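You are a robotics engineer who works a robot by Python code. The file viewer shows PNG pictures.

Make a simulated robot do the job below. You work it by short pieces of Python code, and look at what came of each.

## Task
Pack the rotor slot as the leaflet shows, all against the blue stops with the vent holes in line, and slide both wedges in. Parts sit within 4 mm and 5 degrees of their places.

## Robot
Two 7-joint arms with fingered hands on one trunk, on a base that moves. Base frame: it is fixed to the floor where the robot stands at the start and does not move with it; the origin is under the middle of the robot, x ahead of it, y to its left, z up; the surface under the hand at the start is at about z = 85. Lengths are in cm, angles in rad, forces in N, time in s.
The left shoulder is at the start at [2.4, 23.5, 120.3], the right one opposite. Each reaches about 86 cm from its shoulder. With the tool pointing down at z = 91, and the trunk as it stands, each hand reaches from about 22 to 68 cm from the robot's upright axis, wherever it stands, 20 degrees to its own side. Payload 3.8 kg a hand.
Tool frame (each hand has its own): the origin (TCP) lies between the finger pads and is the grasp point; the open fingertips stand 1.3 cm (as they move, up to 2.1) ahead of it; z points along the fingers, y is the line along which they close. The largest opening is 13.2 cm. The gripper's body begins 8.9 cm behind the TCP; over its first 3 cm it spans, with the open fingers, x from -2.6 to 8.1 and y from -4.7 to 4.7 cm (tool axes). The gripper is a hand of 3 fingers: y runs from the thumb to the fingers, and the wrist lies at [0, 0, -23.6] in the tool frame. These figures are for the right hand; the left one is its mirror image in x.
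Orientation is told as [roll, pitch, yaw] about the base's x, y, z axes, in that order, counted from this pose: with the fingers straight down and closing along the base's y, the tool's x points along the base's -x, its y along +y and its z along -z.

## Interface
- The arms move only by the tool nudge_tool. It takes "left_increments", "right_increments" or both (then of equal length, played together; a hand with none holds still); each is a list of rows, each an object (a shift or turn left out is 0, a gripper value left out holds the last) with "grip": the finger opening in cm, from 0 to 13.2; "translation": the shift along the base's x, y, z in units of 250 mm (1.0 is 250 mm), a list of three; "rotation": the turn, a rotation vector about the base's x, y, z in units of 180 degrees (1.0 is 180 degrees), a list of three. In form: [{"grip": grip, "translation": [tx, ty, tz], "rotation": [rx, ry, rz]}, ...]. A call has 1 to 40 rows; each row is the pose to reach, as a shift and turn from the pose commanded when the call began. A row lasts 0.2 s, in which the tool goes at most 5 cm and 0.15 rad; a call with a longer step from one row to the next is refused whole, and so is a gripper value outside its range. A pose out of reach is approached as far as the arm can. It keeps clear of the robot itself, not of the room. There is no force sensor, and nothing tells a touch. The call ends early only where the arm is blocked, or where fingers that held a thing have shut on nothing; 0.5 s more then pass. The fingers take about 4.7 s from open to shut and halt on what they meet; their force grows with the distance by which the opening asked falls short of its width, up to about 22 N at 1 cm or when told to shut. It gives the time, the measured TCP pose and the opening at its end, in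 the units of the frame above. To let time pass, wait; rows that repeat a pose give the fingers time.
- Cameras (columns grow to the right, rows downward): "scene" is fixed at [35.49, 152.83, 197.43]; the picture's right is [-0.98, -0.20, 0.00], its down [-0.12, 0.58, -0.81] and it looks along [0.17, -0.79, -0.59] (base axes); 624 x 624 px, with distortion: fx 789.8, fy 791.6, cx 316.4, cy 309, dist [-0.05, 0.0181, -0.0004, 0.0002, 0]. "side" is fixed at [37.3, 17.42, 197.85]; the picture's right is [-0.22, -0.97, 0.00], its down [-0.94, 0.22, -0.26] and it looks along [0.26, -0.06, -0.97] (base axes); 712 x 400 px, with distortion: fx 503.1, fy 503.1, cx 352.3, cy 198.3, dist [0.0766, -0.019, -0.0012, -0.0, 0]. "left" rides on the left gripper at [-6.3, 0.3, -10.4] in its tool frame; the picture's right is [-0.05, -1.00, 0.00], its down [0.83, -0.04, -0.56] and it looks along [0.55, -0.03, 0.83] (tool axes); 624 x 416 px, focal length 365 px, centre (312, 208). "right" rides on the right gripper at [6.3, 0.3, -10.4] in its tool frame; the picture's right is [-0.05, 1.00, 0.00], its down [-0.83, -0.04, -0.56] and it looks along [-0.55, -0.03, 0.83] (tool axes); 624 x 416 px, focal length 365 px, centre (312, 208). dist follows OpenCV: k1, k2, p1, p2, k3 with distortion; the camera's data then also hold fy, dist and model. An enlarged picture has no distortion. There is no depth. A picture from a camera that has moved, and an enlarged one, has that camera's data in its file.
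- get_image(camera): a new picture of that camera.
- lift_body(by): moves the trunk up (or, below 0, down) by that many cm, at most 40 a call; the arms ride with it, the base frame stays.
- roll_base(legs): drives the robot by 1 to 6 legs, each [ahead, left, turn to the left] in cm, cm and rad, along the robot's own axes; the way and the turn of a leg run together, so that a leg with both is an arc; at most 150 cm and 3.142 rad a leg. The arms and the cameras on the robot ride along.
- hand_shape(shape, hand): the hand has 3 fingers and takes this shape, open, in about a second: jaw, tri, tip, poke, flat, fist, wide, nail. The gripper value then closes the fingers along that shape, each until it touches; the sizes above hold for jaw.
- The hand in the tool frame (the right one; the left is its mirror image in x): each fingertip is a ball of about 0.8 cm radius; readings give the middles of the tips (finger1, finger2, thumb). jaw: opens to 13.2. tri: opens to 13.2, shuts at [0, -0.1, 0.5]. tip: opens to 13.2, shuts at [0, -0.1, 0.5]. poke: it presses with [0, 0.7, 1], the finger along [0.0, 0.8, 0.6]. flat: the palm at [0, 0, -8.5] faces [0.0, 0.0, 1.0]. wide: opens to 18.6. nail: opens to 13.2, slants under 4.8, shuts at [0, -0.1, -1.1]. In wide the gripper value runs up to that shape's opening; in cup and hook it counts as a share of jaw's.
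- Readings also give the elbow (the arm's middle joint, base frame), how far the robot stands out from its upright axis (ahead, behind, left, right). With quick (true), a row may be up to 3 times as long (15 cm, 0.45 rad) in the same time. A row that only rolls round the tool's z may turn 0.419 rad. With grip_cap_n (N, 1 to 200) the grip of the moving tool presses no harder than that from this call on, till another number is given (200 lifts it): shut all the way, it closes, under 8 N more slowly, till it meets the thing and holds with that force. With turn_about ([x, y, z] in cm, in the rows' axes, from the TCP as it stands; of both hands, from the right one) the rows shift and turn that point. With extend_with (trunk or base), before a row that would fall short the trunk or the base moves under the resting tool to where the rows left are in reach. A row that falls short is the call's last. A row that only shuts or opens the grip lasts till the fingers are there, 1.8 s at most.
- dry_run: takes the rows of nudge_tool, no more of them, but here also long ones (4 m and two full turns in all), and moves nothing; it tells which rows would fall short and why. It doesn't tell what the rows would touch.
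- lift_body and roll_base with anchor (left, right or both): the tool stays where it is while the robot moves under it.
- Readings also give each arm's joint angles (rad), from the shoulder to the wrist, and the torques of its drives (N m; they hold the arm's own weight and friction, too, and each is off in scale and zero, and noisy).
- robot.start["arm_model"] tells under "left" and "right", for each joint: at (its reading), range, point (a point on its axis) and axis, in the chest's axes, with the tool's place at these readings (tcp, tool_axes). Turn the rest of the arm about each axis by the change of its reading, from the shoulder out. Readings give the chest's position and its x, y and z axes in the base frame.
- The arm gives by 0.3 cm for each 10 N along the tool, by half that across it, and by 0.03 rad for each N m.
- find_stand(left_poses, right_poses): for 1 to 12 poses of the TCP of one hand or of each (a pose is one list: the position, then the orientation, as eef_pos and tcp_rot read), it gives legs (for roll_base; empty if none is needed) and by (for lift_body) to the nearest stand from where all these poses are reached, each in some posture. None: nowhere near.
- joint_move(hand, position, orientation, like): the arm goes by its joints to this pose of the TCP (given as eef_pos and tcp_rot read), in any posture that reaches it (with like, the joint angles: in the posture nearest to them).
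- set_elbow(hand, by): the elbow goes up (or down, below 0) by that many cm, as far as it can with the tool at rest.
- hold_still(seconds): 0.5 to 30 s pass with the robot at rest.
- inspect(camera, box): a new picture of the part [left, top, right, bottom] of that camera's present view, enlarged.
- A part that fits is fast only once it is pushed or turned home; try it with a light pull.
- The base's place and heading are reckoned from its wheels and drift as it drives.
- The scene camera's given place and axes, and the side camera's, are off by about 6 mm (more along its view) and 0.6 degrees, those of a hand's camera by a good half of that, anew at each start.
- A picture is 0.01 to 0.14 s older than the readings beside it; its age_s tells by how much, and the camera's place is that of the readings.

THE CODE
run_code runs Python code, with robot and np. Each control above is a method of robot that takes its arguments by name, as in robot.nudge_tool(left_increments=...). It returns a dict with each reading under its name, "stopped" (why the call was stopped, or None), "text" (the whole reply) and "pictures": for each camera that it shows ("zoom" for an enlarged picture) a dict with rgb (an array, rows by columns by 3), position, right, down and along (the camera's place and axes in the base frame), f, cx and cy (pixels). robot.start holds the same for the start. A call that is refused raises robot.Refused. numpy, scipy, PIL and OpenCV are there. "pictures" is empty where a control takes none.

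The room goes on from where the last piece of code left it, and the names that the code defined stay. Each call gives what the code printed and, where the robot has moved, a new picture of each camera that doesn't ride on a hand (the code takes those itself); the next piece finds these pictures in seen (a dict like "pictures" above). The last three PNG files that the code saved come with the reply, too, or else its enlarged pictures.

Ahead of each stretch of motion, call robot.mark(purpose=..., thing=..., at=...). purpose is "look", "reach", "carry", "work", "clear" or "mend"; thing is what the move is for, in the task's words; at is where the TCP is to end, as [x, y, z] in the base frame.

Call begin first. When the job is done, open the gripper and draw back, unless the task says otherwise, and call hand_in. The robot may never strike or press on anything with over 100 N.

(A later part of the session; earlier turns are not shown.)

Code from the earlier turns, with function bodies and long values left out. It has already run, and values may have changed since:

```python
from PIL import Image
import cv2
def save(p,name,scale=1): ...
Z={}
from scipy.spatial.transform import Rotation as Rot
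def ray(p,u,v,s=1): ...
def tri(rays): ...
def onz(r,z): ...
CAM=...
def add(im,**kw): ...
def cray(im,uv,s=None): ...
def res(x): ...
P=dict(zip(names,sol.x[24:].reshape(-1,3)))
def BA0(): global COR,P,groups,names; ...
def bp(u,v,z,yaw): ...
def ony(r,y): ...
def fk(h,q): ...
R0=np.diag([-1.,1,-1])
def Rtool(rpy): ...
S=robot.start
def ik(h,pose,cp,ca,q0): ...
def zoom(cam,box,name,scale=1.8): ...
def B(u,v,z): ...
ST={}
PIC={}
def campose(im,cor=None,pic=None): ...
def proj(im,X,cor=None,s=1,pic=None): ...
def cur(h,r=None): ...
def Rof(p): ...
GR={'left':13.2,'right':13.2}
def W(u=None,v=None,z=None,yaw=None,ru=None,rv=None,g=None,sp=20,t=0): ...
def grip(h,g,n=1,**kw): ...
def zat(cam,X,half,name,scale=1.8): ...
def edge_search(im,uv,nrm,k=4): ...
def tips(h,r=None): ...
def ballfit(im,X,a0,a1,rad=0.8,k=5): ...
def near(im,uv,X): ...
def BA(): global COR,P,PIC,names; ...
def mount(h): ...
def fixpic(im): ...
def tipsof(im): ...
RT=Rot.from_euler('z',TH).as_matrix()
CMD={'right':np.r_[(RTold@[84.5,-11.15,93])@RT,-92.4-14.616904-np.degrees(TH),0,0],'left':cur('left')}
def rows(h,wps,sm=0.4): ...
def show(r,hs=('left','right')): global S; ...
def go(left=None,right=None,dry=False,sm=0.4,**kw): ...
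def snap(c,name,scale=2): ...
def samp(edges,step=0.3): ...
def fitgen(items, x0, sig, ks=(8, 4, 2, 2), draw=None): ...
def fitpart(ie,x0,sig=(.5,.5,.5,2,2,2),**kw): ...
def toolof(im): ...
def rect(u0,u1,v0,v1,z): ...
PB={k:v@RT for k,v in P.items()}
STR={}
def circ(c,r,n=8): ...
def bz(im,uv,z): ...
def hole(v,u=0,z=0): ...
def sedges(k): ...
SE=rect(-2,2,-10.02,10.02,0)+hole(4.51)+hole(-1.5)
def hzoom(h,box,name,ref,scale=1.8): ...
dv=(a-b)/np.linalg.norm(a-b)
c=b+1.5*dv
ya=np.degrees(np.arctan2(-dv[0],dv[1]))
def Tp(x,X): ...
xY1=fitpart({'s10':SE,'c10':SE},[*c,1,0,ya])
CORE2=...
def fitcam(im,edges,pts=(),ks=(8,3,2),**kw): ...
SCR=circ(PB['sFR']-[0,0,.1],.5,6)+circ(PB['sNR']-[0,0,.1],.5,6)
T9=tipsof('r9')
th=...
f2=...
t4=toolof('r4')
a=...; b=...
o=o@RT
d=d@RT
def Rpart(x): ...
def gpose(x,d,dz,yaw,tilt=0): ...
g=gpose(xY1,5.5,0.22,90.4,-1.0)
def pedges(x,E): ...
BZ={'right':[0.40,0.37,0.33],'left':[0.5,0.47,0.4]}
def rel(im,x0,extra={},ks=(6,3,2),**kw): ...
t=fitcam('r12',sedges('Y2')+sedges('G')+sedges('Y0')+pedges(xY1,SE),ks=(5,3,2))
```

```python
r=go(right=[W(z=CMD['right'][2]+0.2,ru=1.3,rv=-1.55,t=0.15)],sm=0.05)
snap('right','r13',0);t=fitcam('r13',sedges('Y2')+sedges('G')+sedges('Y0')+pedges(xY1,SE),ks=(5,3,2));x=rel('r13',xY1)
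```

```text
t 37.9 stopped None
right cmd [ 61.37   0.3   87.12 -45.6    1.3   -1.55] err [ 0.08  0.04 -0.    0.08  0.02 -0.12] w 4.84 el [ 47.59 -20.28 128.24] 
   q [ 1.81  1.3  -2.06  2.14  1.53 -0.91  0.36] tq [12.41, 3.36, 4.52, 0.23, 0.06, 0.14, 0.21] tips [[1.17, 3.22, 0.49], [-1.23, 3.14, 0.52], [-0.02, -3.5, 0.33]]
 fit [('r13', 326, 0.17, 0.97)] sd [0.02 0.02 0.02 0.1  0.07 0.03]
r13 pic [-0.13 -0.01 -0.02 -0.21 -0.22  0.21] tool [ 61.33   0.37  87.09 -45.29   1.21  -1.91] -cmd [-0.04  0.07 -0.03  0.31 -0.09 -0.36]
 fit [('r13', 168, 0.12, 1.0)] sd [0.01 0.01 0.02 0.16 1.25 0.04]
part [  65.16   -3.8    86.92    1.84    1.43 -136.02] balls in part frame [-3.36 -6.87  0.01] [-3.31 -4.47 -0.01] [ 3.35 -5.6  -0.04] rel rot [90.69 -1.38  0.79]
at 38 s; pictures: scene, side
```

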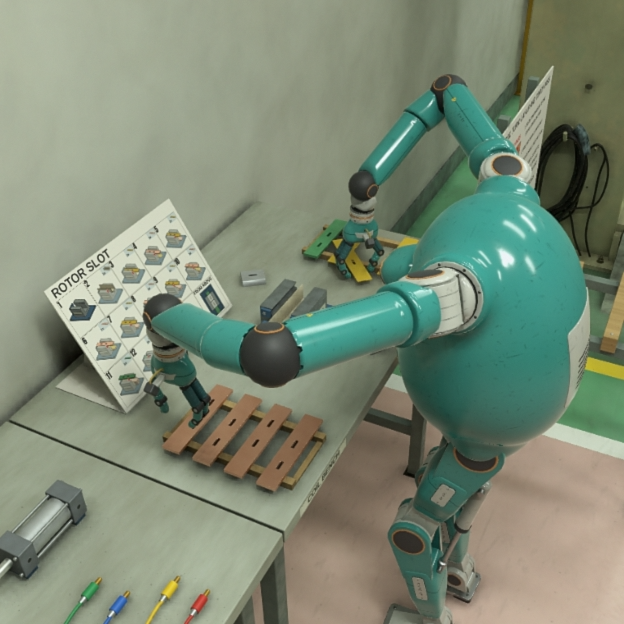

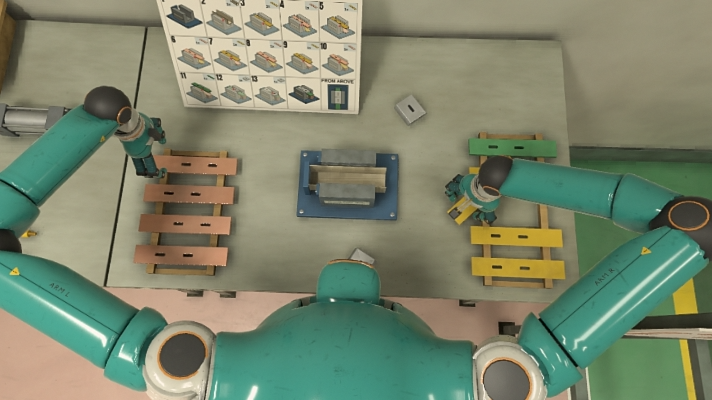

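```python
r=go(right=[W(z=CMD['right'][2]-0.11,t=0.15)],sm=0.05)
snap('right','r14',0);t=fitcam('r14',sedges('Y2')+sedges('G')+sedges('Y0')+pedges(xY1,SE),ks=(5,3,2));x=rel('r14',xY1)
print(S['chest position'],ST['r13']['chest position'],ST['r12']['chest position'],ST['r11']['chest position'])
```

```text
t 38.6 stopped None
right cmd [ 61.37   0.3   87.01 -45.6    1.3   -1.55] err [ 0.12  0.07 -0.01  0.08  0.02 -0.12] w 4.84 el [ 47.62 -20.15 128.32] 
   q [ 1.81  1.29 -2.06  2.13  1.53 -0.91  0.36] tq [12.7, 2.91, 5.08, 0.35, 0.15, -0.04, 0.13] tips [[1.17, 3.22, 0.49], [-1.23, 3.14, 0.52], [-0.02, -3.5, 0.33]]
 fit [('r14', 318, 0.16, 0.96)] sd [0.02 0.02 0.02 0.1  0.07 0.03]
r14 pic [-0.12 -0.   -0.04 -0.16 -0.19  0.22] tool [ 61.46   0.32  86.98 -45.32   1.22  -1.89] -cmd [ 0.09  0.02 -0.03  0.27 -0.08 -0.34]
 fit [('r14', 168, 0.1, 1.0)] sd [0.01 0.01 0.01 0.15 1.24 0.04]
part [  65.16   -3.8    86.92    1.89    1.36 -136.02] balls in part frame [-3.42 -6.75 -0.09] [-3.36 -4.35 -0.12] [ 3.29 -5.49 -0.15] rel rot [90.65 -1.45  0.85]
[28.58, 19.95, 118.36] [28.56, 19.94, 118.36] [28.59, 19.95, 118.36] [28.59, 19.95, 118.36]
at 39 s; pictures: scene, side
```

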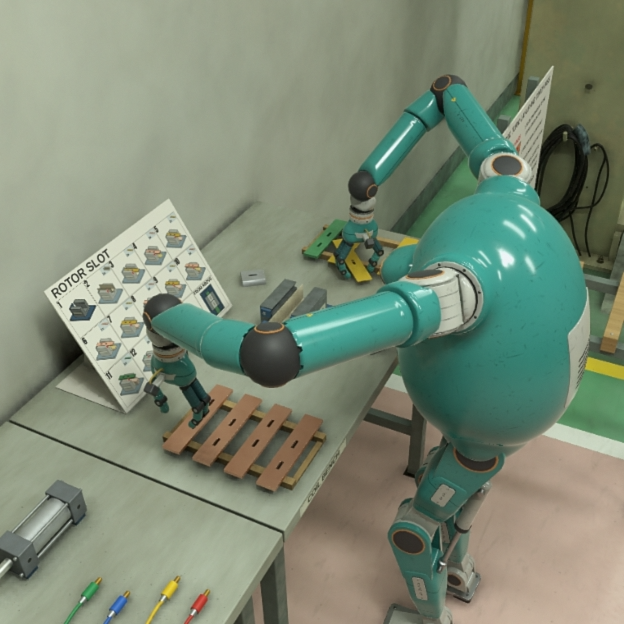

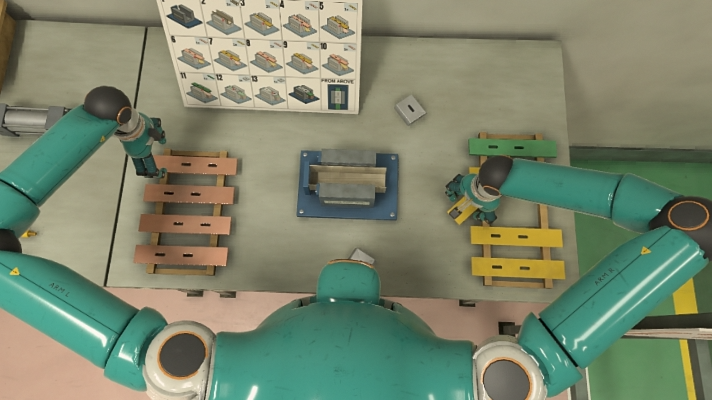

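```python
def grip(h,g,n=1,**kw):
    r=robot.nudge_tool(**{h+'_increments':[{'grip':g}]*n},**kw);GR[h]=g;show(r,[h]);return r
r=grip('right',3.0,grip_cap_n=5)
ENV=sedges('Y2')+sedges('G')+sedges('Y0')
snap('right','r15',0);t=fitcam('r15',ENV,ks=(5,3,2));x=rel('r15',xY1,draw=True)
r=go(right=[W(z=CMD['right'][2]+0.9,sp=4)],sm=0.15)
snap('right','r16',0);t2=fitcam('r16',ENV,ks=(5,3,2));x2=rel('r16',x+np.r_[t2[:3]-t[:3],0,0,0],ks=(10,5,2),draw=True)
```

```text
t 39.6 stopped None
right cmd [ 61.37   0.3   87.01 -45.6    1.3   -1.55] err [ 0.12  0.07 -0.02  0.03 -0.06 -0.04] w 3.6 el [ 47.62 -20.15 128.32] 
   q [ 1.81  1.29 -2.06  2.13  1.53 -0.91  0.36] tq [12.9, 3.26, 4.87, 0.75, -0.05, 0.12, 0.2] tips [[1.22, 2.66, 0.47], [-1.2, 2.67, 0.46], [-0.03, -2.73, 0.39]]
 fit [('r15', 153, 0.2, 0.95)] sd [0.03 0.02 0.03 0.12 0.08 0.06]
r15 pic [-0.07  0.01  0.   -0.07 -0.1   0.19] tool [ 61.47   0.35  87.01 -45.39   1.24  -1.73] -cmd [ 0.1   0.06 -0.01  0.21 -0.06 -0.18]
 fit [('r15', 164, 0.11, 0.98)] sd [0.01 0.01 0.01 0.15 1.26 0.04]
part [  65.31   -3.67   86.95    1.51    1.5  -137.38] balls in part frame [-2.52 -6.87 -0.14] [-2.61 -4.46 -0.16] [ 2.82 -5.44 -0.16] rel rot [91.96 -1.25  0.61]
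t 40.4 stopped None
right cmd [ 61.37   0.3   87.91 -45.6    1.3   -1.55] err [ 0.08  0.06  0.19  0.08 -0.1  -0.08] w 3.56 el [ 47.32 -21.03 128.68] 
   q [ 1.83  1.31 -2.05  2.14  1.55 -0.93  0.35] tq [12.88, 3.46, 4.76, 0.34, 0.09, -0.01, 0.15] tips [[1.21, 2.66, 0.56], [-1.15, 2.63, 0.51], [-0.03, -2.73, 0.39]]
 fit [('r16', 199, 0.18, 0.96)] sd [0.03 0.02 0.02 0.09 0.08 0.05]
r16 pic [-0.1  -0.01 -0.03 -0.04 -0.11  0.11] tool [ 61.42   0.31  87.97 -45.4    1.25  -1.73] -cmd [ 0.05  0.02  0.06  0.19 -0.05 -0.18]
 fit [('r16', 184, 0.12, 1.0)] sd [0.01 0.01 0.01 0.09 0.7  0.04]
part [  65.29   -3.7    87.51   -2.59    1.24 -137.  ] balls in part frame [-2.54 -6.86 -0.21] [-2.58 -4.5  -0.06] [ 2.81 -5.46 -0.16] rel rot [91.71  2.85  0.89]
at 40 s; pictures: scene, side, ov_r15.png, ov_r16.png
```

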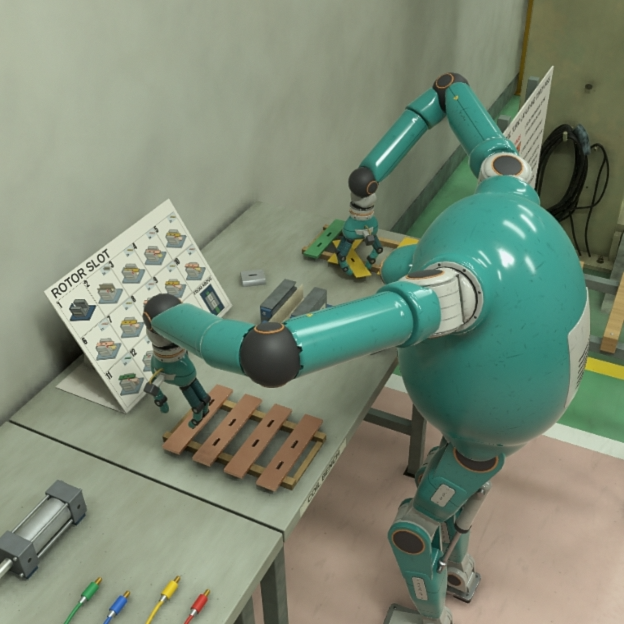

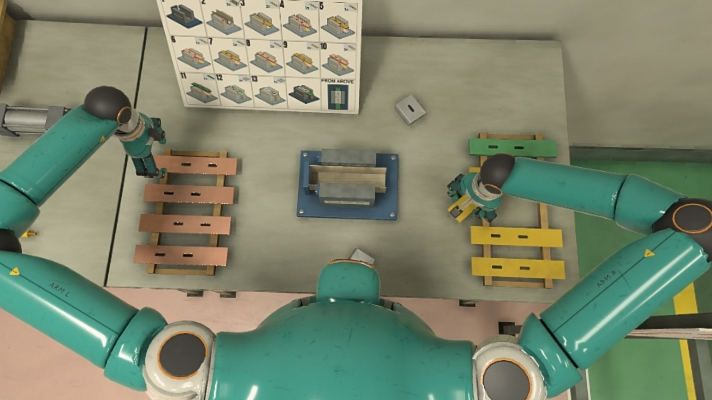

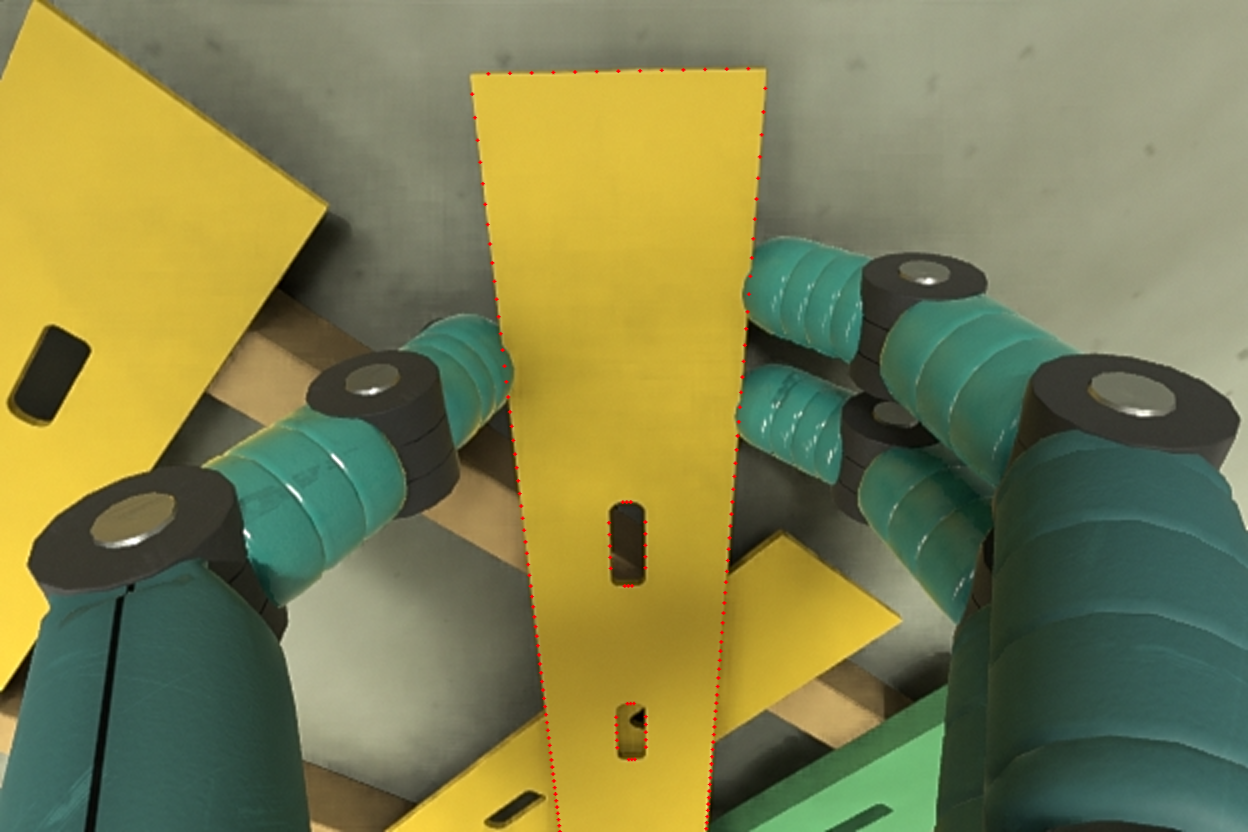

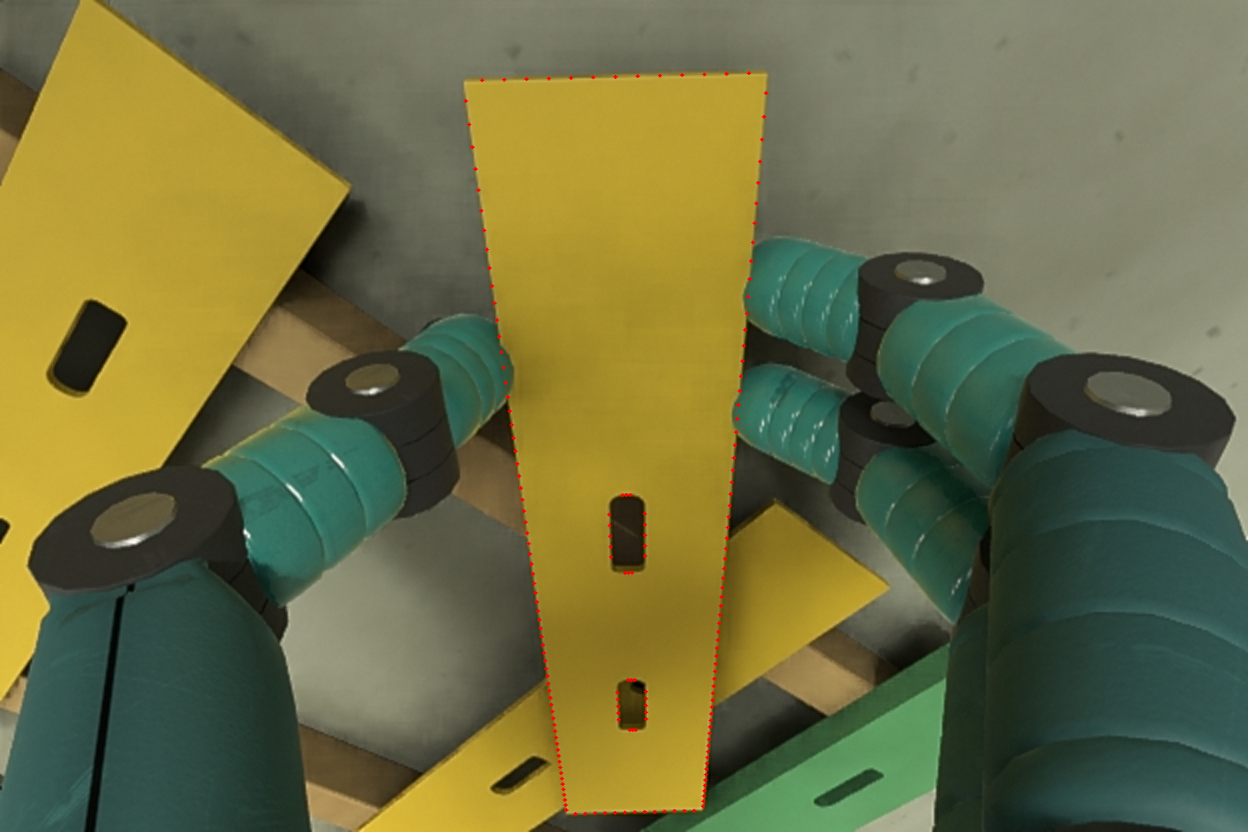

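```python
print(robot.get_image(camera='right')['taken'])
snap('right','r17',0);t2=fitcam('r17',ENV,ks=(5,3,2));x3=rel('r17',x2,ks=(10,5,2))
show(robot.hold_still(seconds=0.5),['right'])
snap('right','r18',0);t2=fitcam('r18',ENV,ks=(5,3,2));x4=rel('r18',x3,ks=(10,5,2))
zat('scene',(63,-2,88),52,'c18',1.8)
```

```text
fit [('r17', 199, 0.18, 0.96)] sd [0.03 0.02 0.02 0.09 0.08 0.05]
r17 pic [-0.1  -0.01 -0.03 -0.04 -0.11  0.11] tool [ 61.42   0.31  87.97 -45.4    1.25  -1.73] -cmd [ 0.05  0.02  0.06  0.19 -0.05 -0.18]
 fit [('r17', 184, 0.12, 1.0)] sd [0.01 0.01 0.01 0.09 0.69 0.04]
part [  65.29   -3.7    87.51   -2.6     1.21 -137.  ] balls in part frame [-2.54 -6.85 -0.21] [-2.58 -4.5  -0.06] [ 2.81 -5.46 -0.16] rel rot [91.71  2.86  0.91]
t 40.9 stopped None
right cmd [ 61.37   0.3   87.91 -45.6    1.3   -1.55] err [ 0.09  0.05  0.18  0.08 -0.1  -0.08] w 3.56 el [ 47.32 -21.03 128.68] 
   q [ 1.83  1.31 -2.05  2.14  1.55 -0.93  0.35] tq [12.66, 2.89, 4.55, 0.48, -0.07, 0.08, 0.23] tips [[1.21, 2.66, 0.56], [-1.15, 2.63, 0.51], [-0.03, -2.73, 0.39]]
 fit [('r18', 198, 0.18, 0.94)] sd [0.03 0.02 0.02 0.09 0.08 0.05]
r18 pic [-0.1  -0.   -0.02 -0.04 -0.1   0.12] tool [ 61.43   0.31  87.98 -45.4    1.24  -1.72] -cmd [ 0.06  0.01  0.06  0.2  -0.06 -0.17]
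 fit [('r18', 184, 0.11, 1.0)] sd [0.01 0.01 0.01 0.09 0.7  0.04]
part [  65.29   -3.7    87.51   -2.61    1.22 -137.04] balls in part frame [-2.54 -6.85 -0.22] [-2.58 -4.5  -0.07] [ 2.81 -5.45 -0.16] rel rot [91.77  2.88  0.88]
at 41 s; pictures: scene, side, c18.png
```

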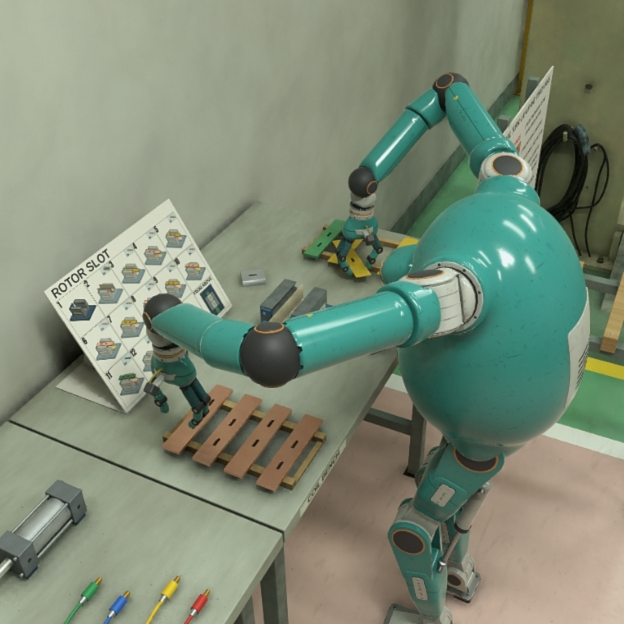

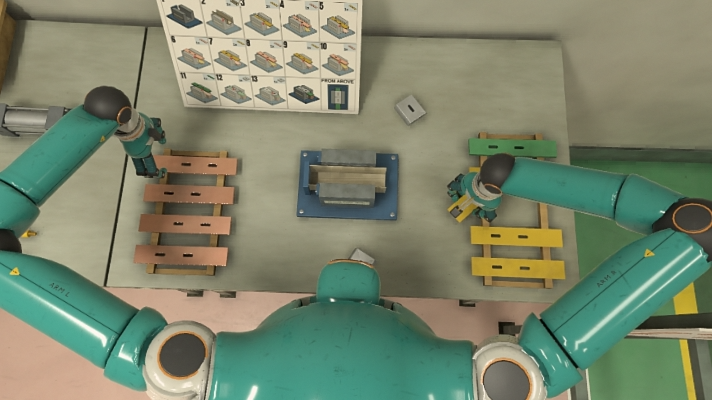

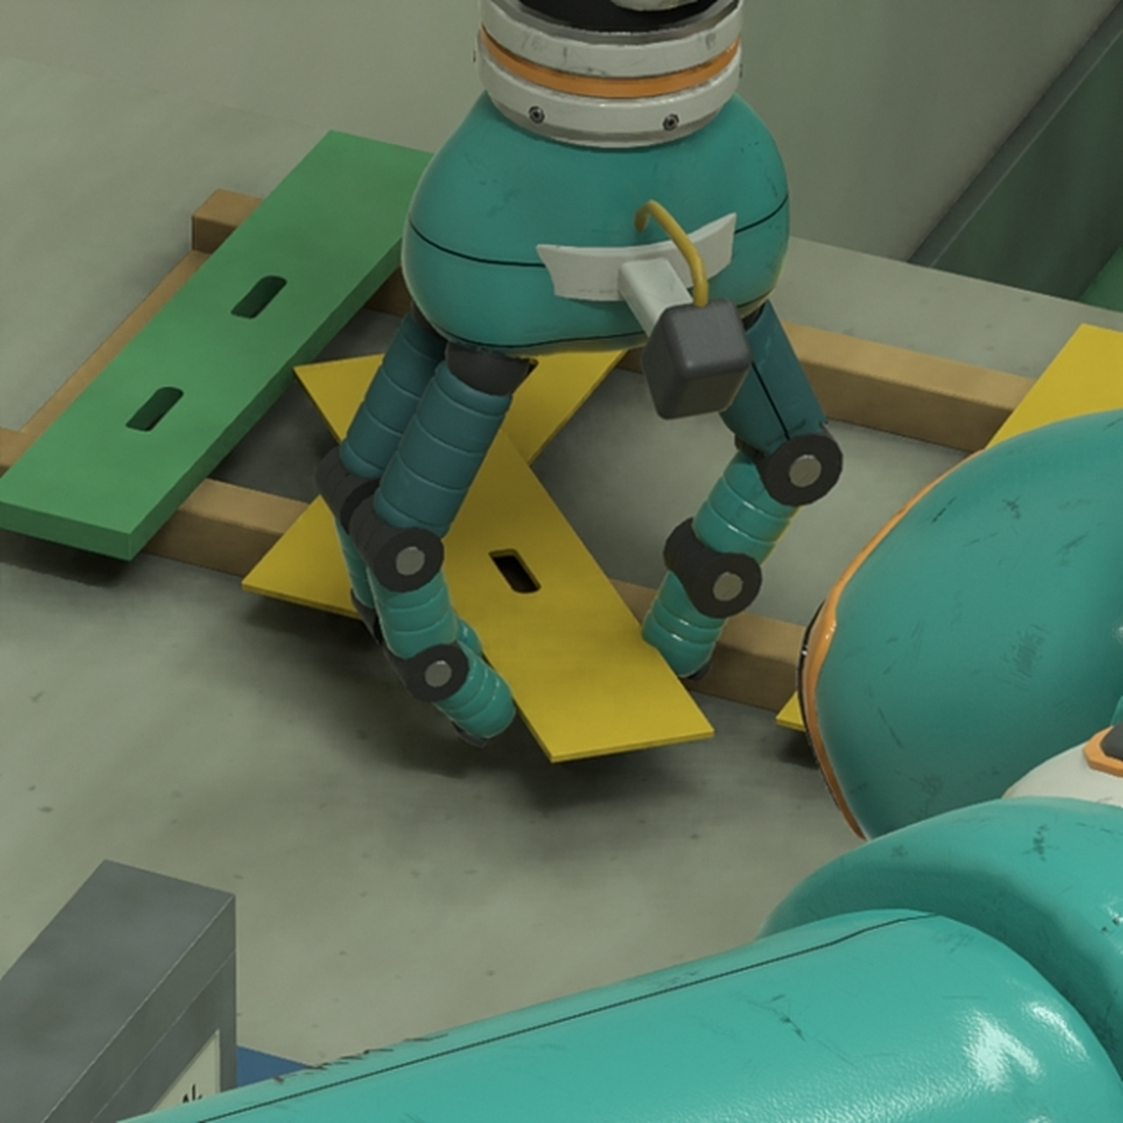

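```python
r=go(right=[W(ru=1.3+3.66,rv=-1.55+3.41,t=0.3)],sm=0.1)
snap('right','r19',0);t=fitcam('r19',ENV,ks=(5,3,2));x=rel('r19',x4,ks=(10,5,2))
r=grip('right',2.8,grip_cap_n=12)
snap('right','r20',0);t=fitcam('r20',ENV,ks=(5,3,2));x=rel('r20',x,ks=(10,5,2))
r=go(right=[W(z=CMD['right'][2]+0.7,sp=4)],sm=0.15)
snap('right','r21',0);t2=fitcam('r21',ENV,ks=(5,3,2));x2=rel('r21',x+np.r_[t2[:3]-t[:3],0,0,0],ks=(10,5,2),draw=True)
print('front corner',Tp(x2,np.array([2,9.9,-.2]))@RT)
```

```text
t 41.7 stopped None
right cmd [ 61.37   0.3   87.91 -45.6    4.96   1.86] err [ 0.09 -0.05 -0.03  0.02 -0.   -0.21] w 3.52 el [ 46.87 -20.94 128.51] 
   q [ 1.8   1.33 -2.02  2.08  1.69 -0.91  0.2 ] tq [12.53, 4.13, 4.89, 0.7, 0.0, 0.16, 0.21] tips [[1.21, 2.66, 0.56], [-1.15, 2.63, 0.51], [-0.03, -2.73, 0.39]]
 fit [('r19', 154, 0.18, 0.95)] sd [0.03 0.03 0.02 0.12 0.09 0.06]
r19 pic [-0.05  0.01  0.06 -0.09 -0.15  0.15] tool [ 61.47   0.34  87.93 -45.36   4.87   1.59] -cmd [ 0.1   0.04  0.02  0.24 -0.09 -0.27]
 fit [('r19', 163, 0.14, 0.97)] sd [0.01 0.01 0.02 0.17 1.32 0.04]
part [  65.3    -3.66   87.48   -2.44    1.24 -137.17] balls in part frame [-2.54 -6.85 -0.1 ] [-2.59 -4.49 -0.16] [ 2.81 -5.45 -0.17] rel rot [91.75 -2.21  0.91]
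t 42.1 stopped None
right cmd [ 61.37   0.3   87.91 -45.6    4.96   1.86] err [ 0.05 -0.05 -0.06  0.02 -0.   -0.21] w 3.5 el [ 46.87 -20.94 128.51] 
   q [ 1.8   1.33 -2.02  2.08  1.69 -0.91  0.2 ] tq [12.94, 3.99, 5.19, 0.56, 0.01, 0.05, 0.22] tips [[1.15, 2.6, 0.5], [-1.15, 2.63, 0.51], [-0.04, -2.59, 0.44]]
 fit [('r20', 150, 0.16, 0.93)] sd [0.03 0.03 0.02 0.13 0.09 0.06]
r20 pic [-0.05  0.01  0.06 -0.09 -0.17  0.14] tool [ 61.43   0.34  87.9  -45.37   4.87   1.57] -cmd [ 0.06  0.04 -0.01  0.22 -0.09 -0.29]
 fit [('r20', 161, 0.12, 0.98)] sd [0.01 0.01 0.02 0.17 1.3  0.04]
part [  65.27   -3.65   87.52   -2.39    1.88 -136.88] balls in part frame [-2.49 -6.78 -0.19] [-2.58 -4.48 -0.25] [ 2.66 -5.46 -0.2 ] rel rot [91.44 -2.23  0.31]
t 42.7 stopped stopped in row 2 (right hand): the held thing left the tool; the commanded pose is now the measured one
right cmd [ 61.37   0.3   88.61 -45.6    4.96   1.86] err [ 0.09 -0.06 -0.26  0.01  0.04 -0.25] w 2.76 el [ 47.   -21.41 128.32] 
   q [ 1.81  1.34 -2.02  2.09  1.7  -0.92  0.2 ] tq [12.79, 3.82, 4.75, 0.43, 0.11, 0.0, 0.18] tips [[1.17, 2.02, 0.53], [-1.13, 2.09, 0.43], [-0.07, -2.24, 0.4]]
time_s: 42.7
left_eef_pos: [83.77, 49.61, 92.98]
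left_tcp_rot: [-0.001, 0.001, 1.316]
left_gripper_width: 5.4
left_shape: jaw
left_fingertips: [[-1.17, 3.54, 0.58], [1.23, 3.49, 0.45], [-0.02, -3.62, 0.45]]
left_joint angles: [1.393, 1.515, -1.435, 1.679, -1.421, 1.299, 0.445]
left_joint torques: [10.46, 6.79, 5.52, 0.37, -0.06, -0.07, 0.04]
left_elbow: [59.99, 65.89, 124.3]
right_eef_pos: [59.56, -15.15, 88.35]
right_tcp_rot: [0.041, 0.082, -1.048]
right_gripper_width: 2.76
right_shape: jaw
right_fingertips: [[1.17, 2.02, 0.53], [-1.13, 2.09, 0.43], [-0.07, -2.24, 0.4]]
right_joint angles: [1.808, 1.337, -2.019, 2.087, 1.695, -0.922, 0.197]
right_joint torques: [12.79, 3.82, 4.75, 0.43, 0.11, 0.0, 0.18]
right_elbow: [40.15, -32.49, 128.32]
right joints allow a turn about the tool's z of: [2.793, -3.142]
trunk travel left (down, up): [-48.0, 0.1]
robot x, y, heading: [30.68, 19.55, -0.257]
stands out: [51.5, 28.0, 59.5, 55.8]
chest position: [28.58, 19.95, 118.36]
chest axes: [[0.9603, -0.2476, -0.1285], [0.2497, 0.9683, 0.0], [0.1244, -0.0321, 0.9917]]
stopped in row 2 (right hand): the held thing left the tool; the commanded pose is now the measured one
Traceback (most recent call last):
  File "code39", line 6, in <module>
    r=go(right=[W(z=CMD['right'][2]+0.7,sp=4)],sm=0.15)
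  File "code22", line 30, in go
    if r['stopped']: print(r['text']);raise RuntimeError('stopped')
                                      ^^^^^^^^^^^^^^^^^^^^^^^^^^^^^
RuntimeError: stopped
at 43 s; pictures: scene, side
```

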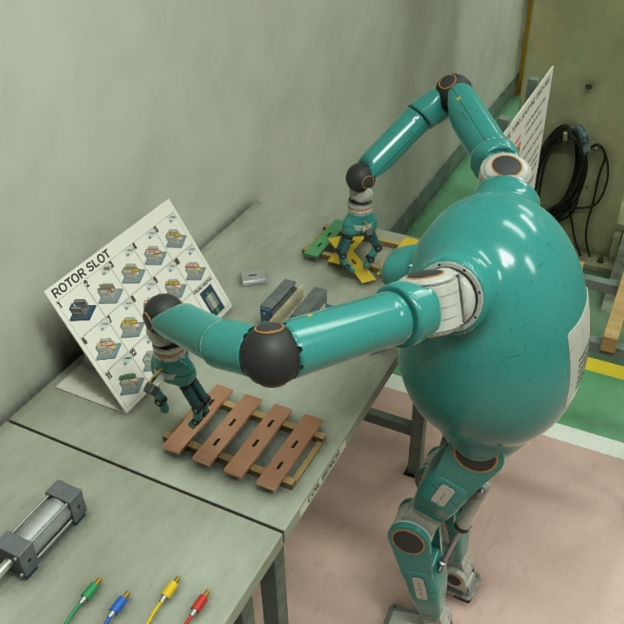

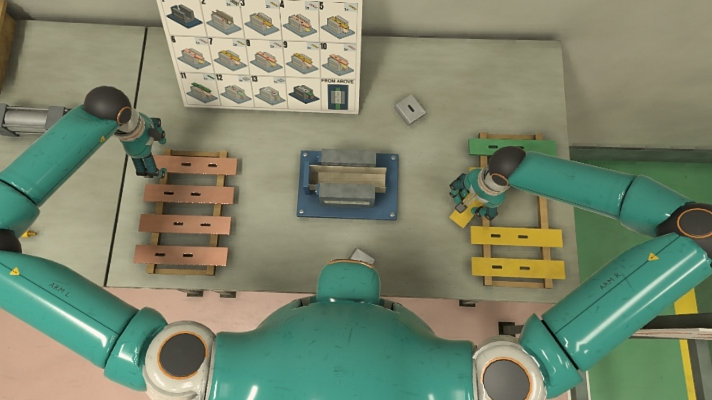

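```python
snap('right','r22');t=fitcam('r22',ENV,ks=(5,3,2))
zat('scene',(63,-2,88),52,'c22',1.8);zat('side',(64,-3,87),66,'s22')
```

```text
fit [('r22', 177, 0.22, 0.87)] sd [0.03 0.03 0.03 0.13 0.09 0.06]
r22 pic [-0.12  0.05  0.01 -0.06 -0.05  0.21] tool [ 61.42   0.33  88.33 -45.39   4.94   1.58] -cmd [ 0.05  0.03 -0.28  0.21 -0.02 -0.28]
at 43 s; pictures: r22.png, c22.png, s22.png
```

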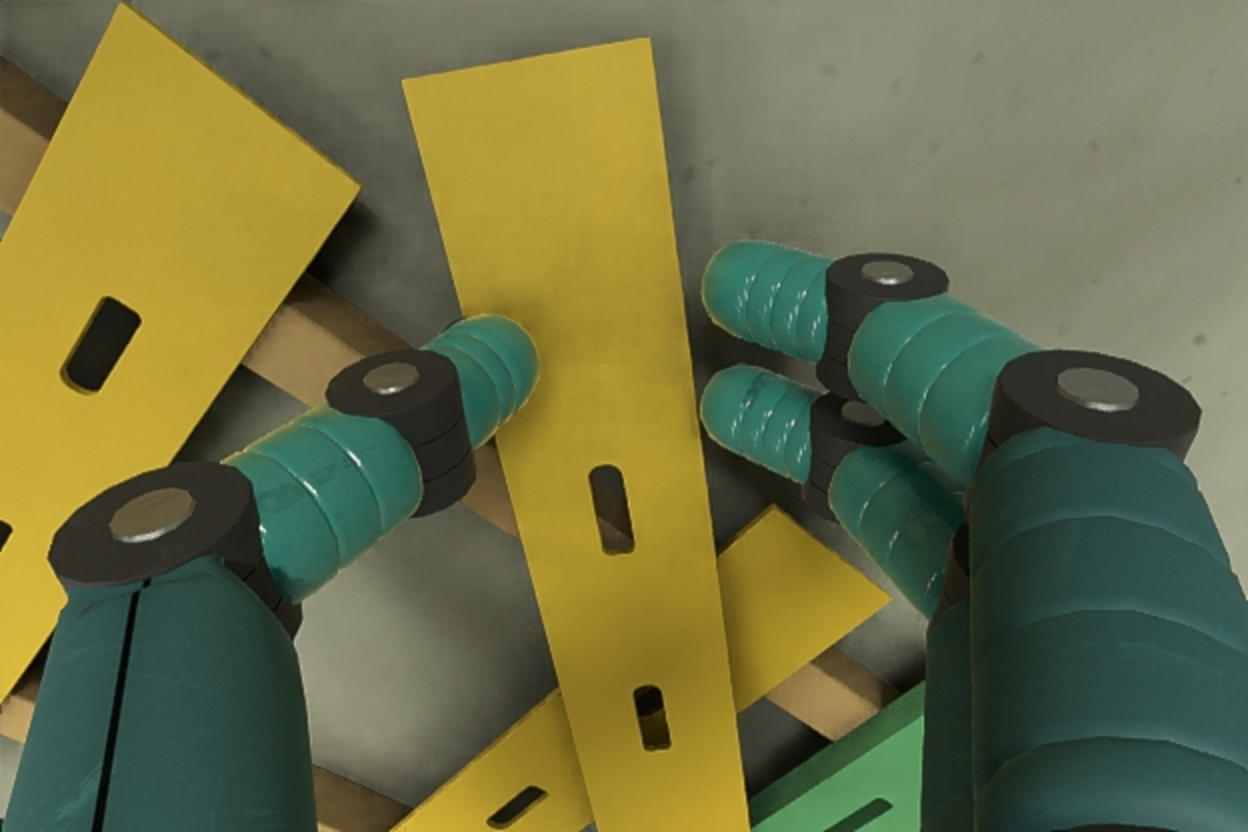

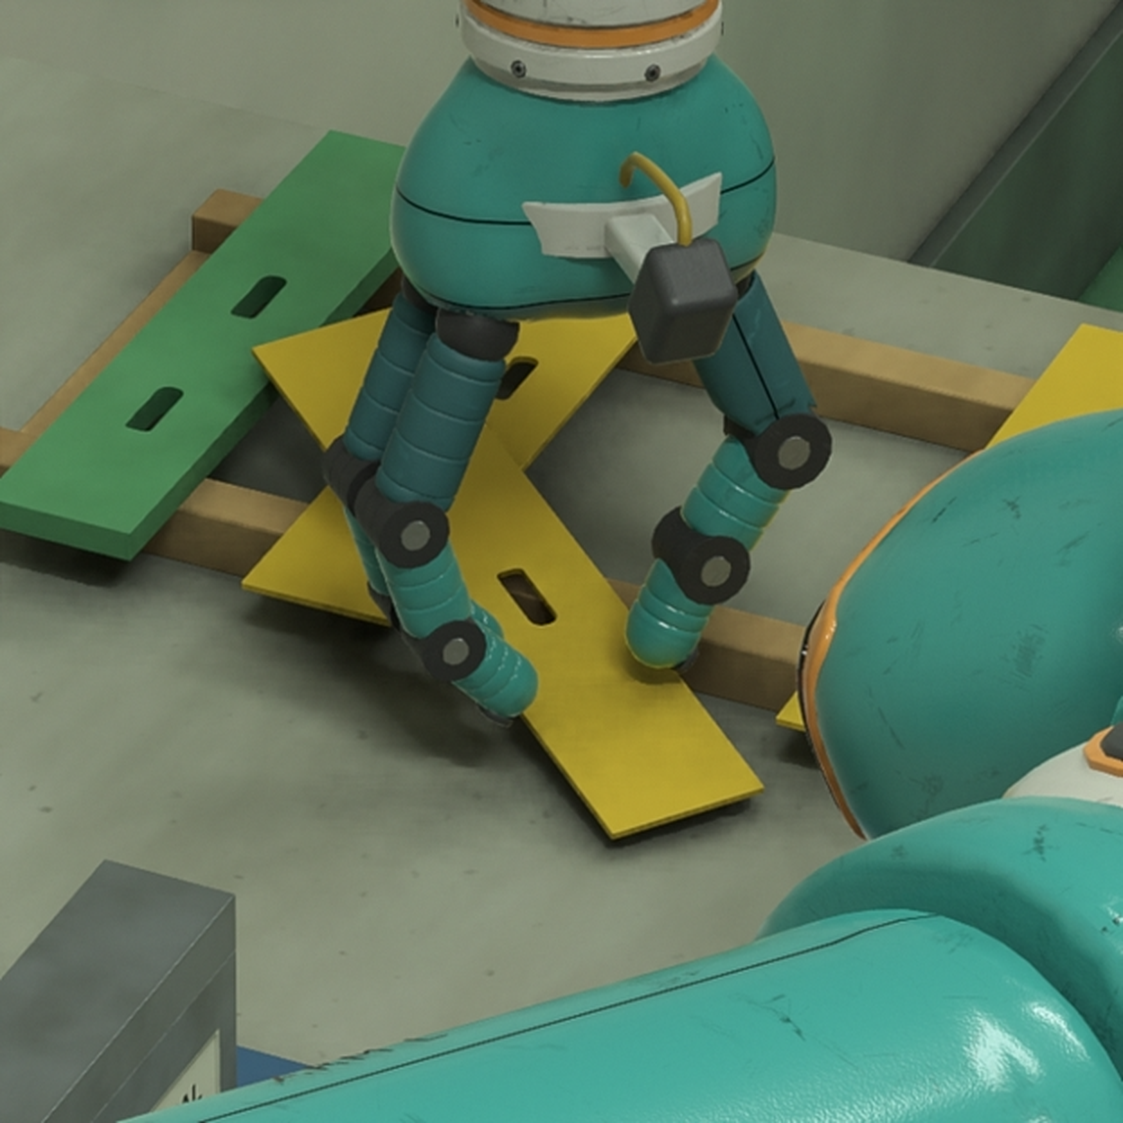

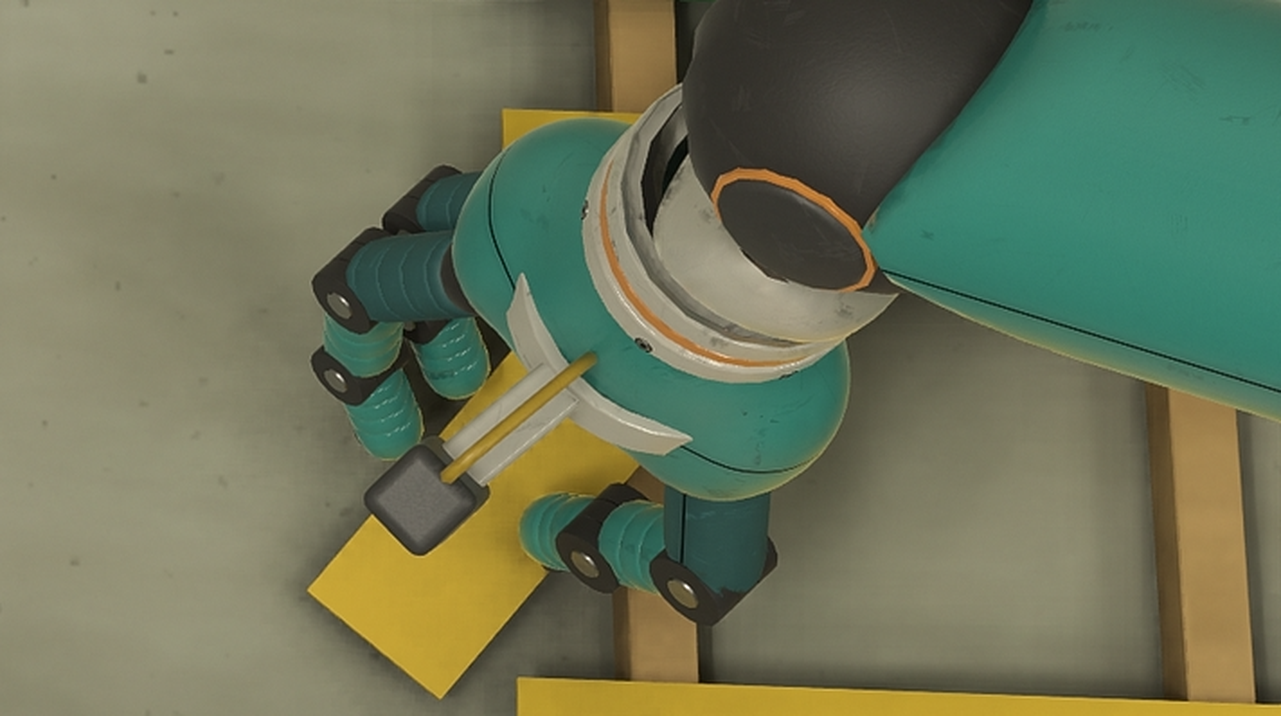

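```python
A_=tri([cray('r22',(650,37)),cray('c22',(613,835)),cray('s22',(307,591))])[0]@RT
B_=tri([cray('r22',(402,80)),cray('c22',(763,787)),cray('s22',(441,698))])[0]@RT
C_=tri([cray('r22',(612,509)),cray('c22',(527,597))])[0]@RT
ex=(B_-A_)/np.linalg.norm(B_-A_);ey=C_-(A_+B_)/2;ey/=np.linalg.norm(ey);ex-=ey*(ex@ey)
an=Rot.from_matrix(np.array([ex,ey,np.cross(ex,ey)]).T).as_euler('yxz',degrees=True)
xY1=fitpart({'r22':SE,'c22':SE,'s22':SE},np.r_[C_+1.5*ey,an[1],an[0],an[2]]);print(xY1,A_,B_)
CMD['right']=np.r_[t[:3],-45.6,4.97,1.7]
robot.mark(purpose='mend',thing='first yellow strip',at=B(61,-0.3,90))
g=gpose(xY1,5.5,0,90.5);print(g)
r=go(right=[W(g[0],g[1],90,g[3],0,0,sp=8)],sm=0.2)
show(robot.hand_shape(shape='nail',hand='right'),['right'])
r=grip('right',4.8,n=2)
snap('right','r23');t=fitcam('r23',ENV,ks=(5,3,2))
zat('scene',(61,0,91),52,'c23',2.2)
```

```text
fit [('r22', 134, 0.95, 0.46), ('c22', 123, 0.1, 0.93), ('s22', 76, 0.34, 0.76)] sd [0.01 0.01 0.01 0.06 0.29 0.05]
[  65.11   -3.6    87.09    7.2    -2.66 -129.21] [58.67  4.28 85.77] [56.12  1.18 85.97]
[ 60.88  -0.15  86.4  -38.65  -6.6   -3.91]
t 43.9 stopped None
right cmd [ 60.88  -0.15  90.   -38.65   0.     0.  ] err [-0.09  0.04  0.04 -0.2  -0.11 -0.13] w 2.86 el [ 46.57 -20.99 129.8 ] 
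   q [ 1.87  1.34 -2.02  2.16  1.61 -1.    0.2 ] tq [12.57, 2.9, 5.1, 0.18, 0.14, -0.05, 0.2] tips [[1.16, 2.04, 0.55], [-1.15, 2.14, 0.61], [0.02, -2.34, 0.41]]
t 44.8 stopped None
right cmd [ 60.88  -0.15  90.   -38.65   0.     0.  ] err [-0.06  0.03  0.04 -0.2  -0.07 -0.09] w 13.04 el [ 46.57 -20.99 129.8 ] 
   q [ 1.87  1.34 -2.02  2.16  1.61 -1.    0.2 ] tq [12.38, 2.61, 4.46, 0.44, 0.0, 0.04, 0.23] tips [[1.25, 6.87, 0.65], [-1.22, 6.91, 0.71], [-0.01, -7.22, 0.69]]
t 47.2 stopped None
right cmd [ 60.88  -0.15  90.   -38.65   0.     0.  ] err [-0.06  0.03  0.04 -0.2  -0.07 -0.09] w 4.89 el [ 46.57 -20.99 129.8 ] 
   q [ 1.87  1.34 -2.02  2.16  1.61 -1.    0.2 ] tq [12.39, 2.79, 4.77, 0.71, 0.03, 0.0, 0.24] tips [[1.24, 3.18, -1.1], [-1.21, 3.18, -1.18], [0.09, -3.31, -1.11]]
 fit [('r23', 359, 0.2, 0.89)] sd [0.02 0.02 0.02 0.06 0.06 0.04]
r23 pic [-0.08  0.03  0.02  0.04 -0.19  0.23] tool [ 60.86  -0.02  89.95 -38.64  -0.02  -0.24] -cmd [-0.02  0.13 -0.05  0.01 -0.02 -0.24]
at 47 s; pictures: scene, side, r23.png, c23.png
```

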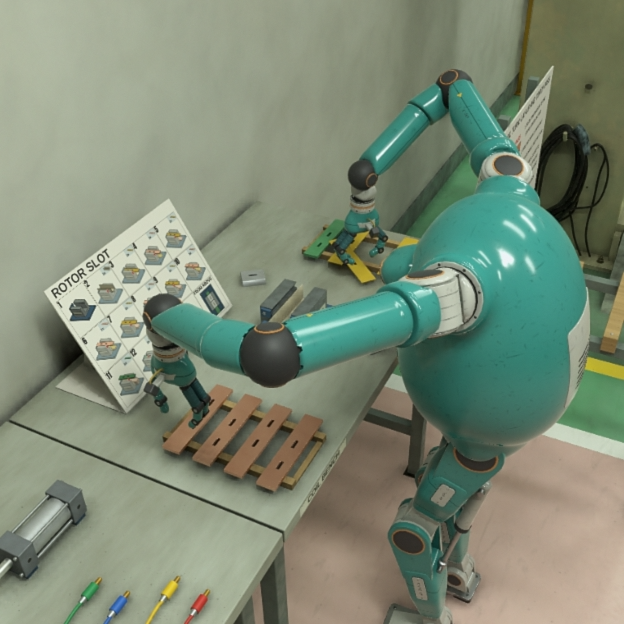

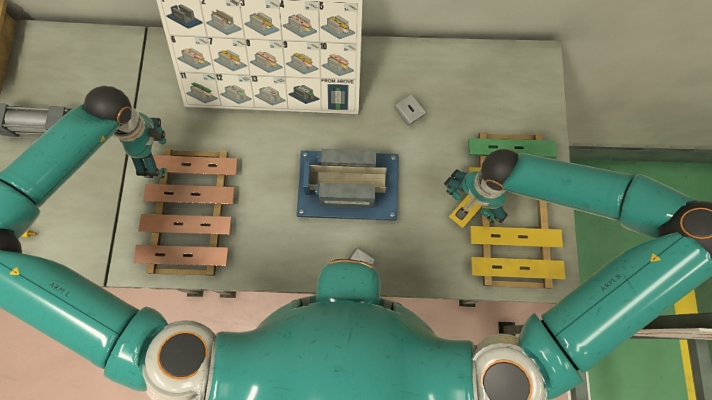

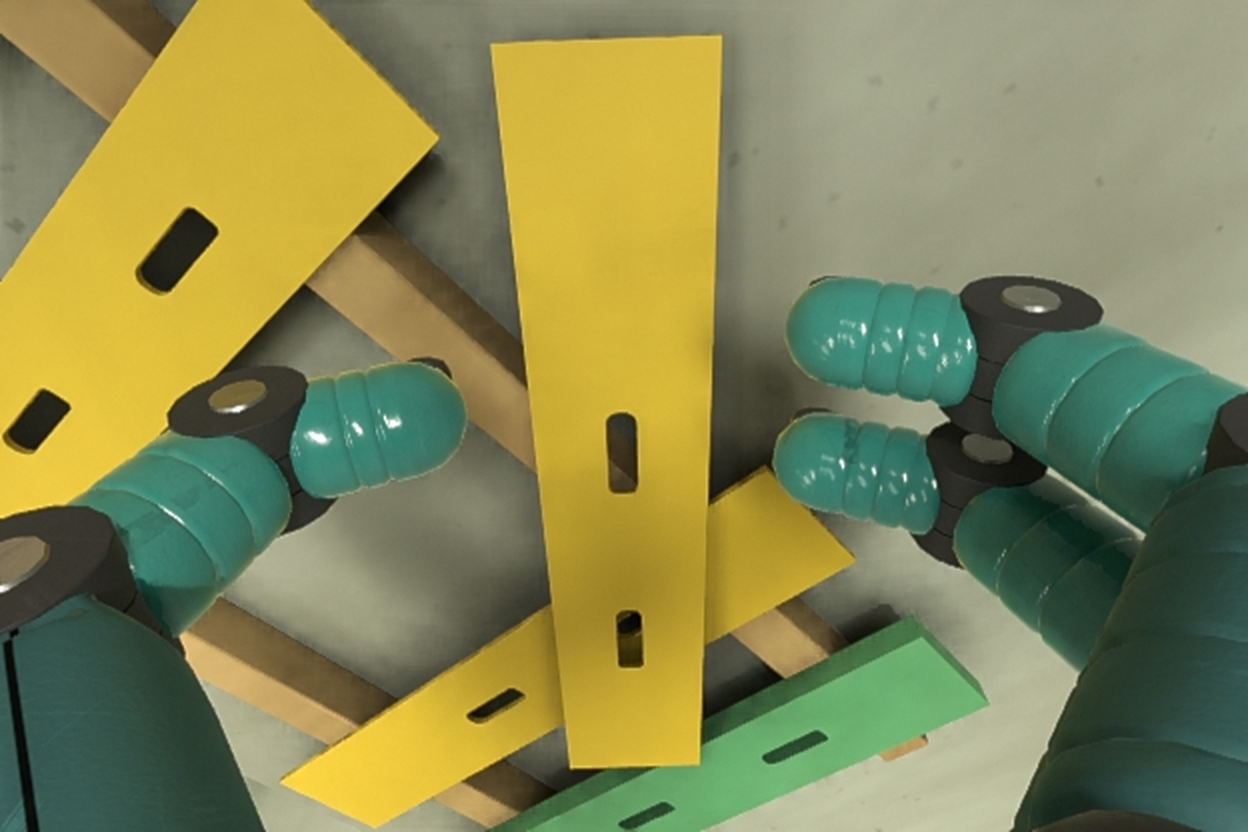

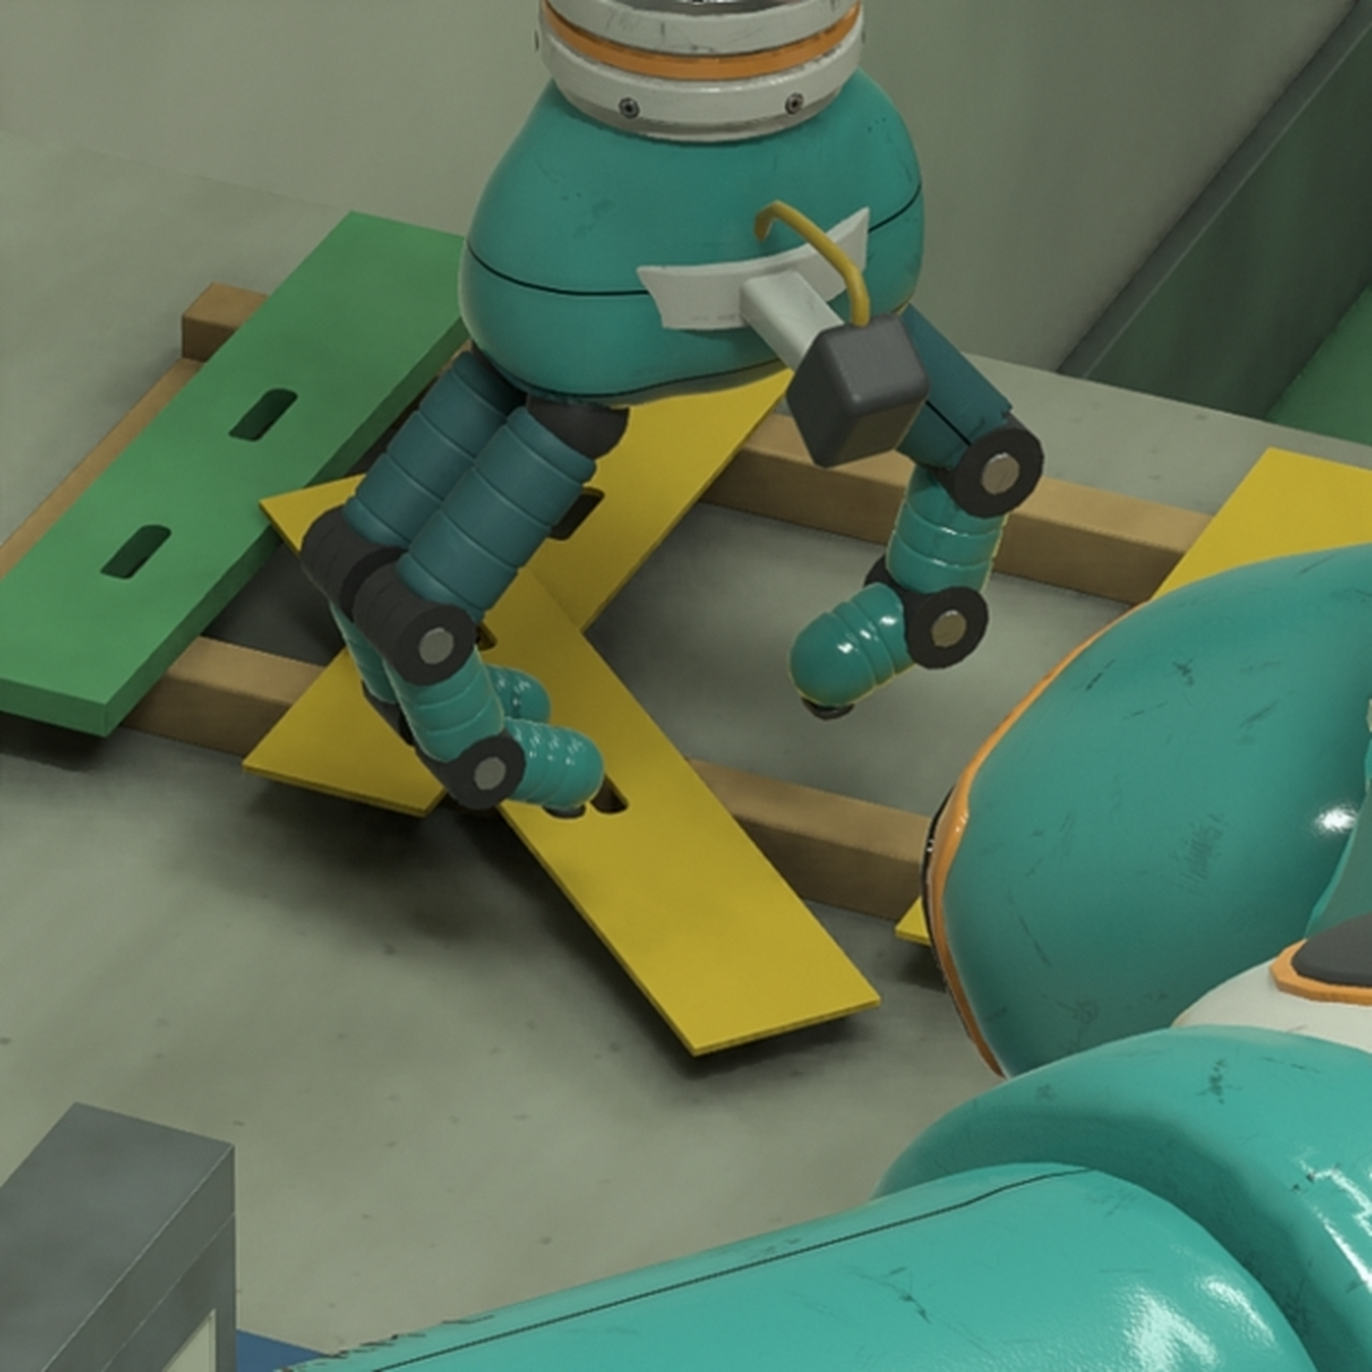

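```python
hzoom('right',[140,160,260,240],'n1','r23',1.6);hzoom('right',[360,125,510,235],'n2','r23',1.6)
crops=[]
for im,c in[('c23',(385,300)),('c23',(250,350)),('c4',(465,215)),('c9',(315,238)),('c9',(410,280)),('p',(362,292)),('p',(205,268)),('h',(372,385))]:
    a=Z[im]['rgb'][c[1]-40:c[1]+40,c[0]-40:c[0]+40];crops.append(cv2.resize(a,None,fx=4.5,fy=4.5,interpolation=cv2.INTER_CUBIC))
Image.fromarray(np.vstack([np.hstack(crops[:4]),np.hstack(crops[4:])])).save('n3.png')
```

```text
at 47 s; pictures: n1.png, n2.png, n3.png
```

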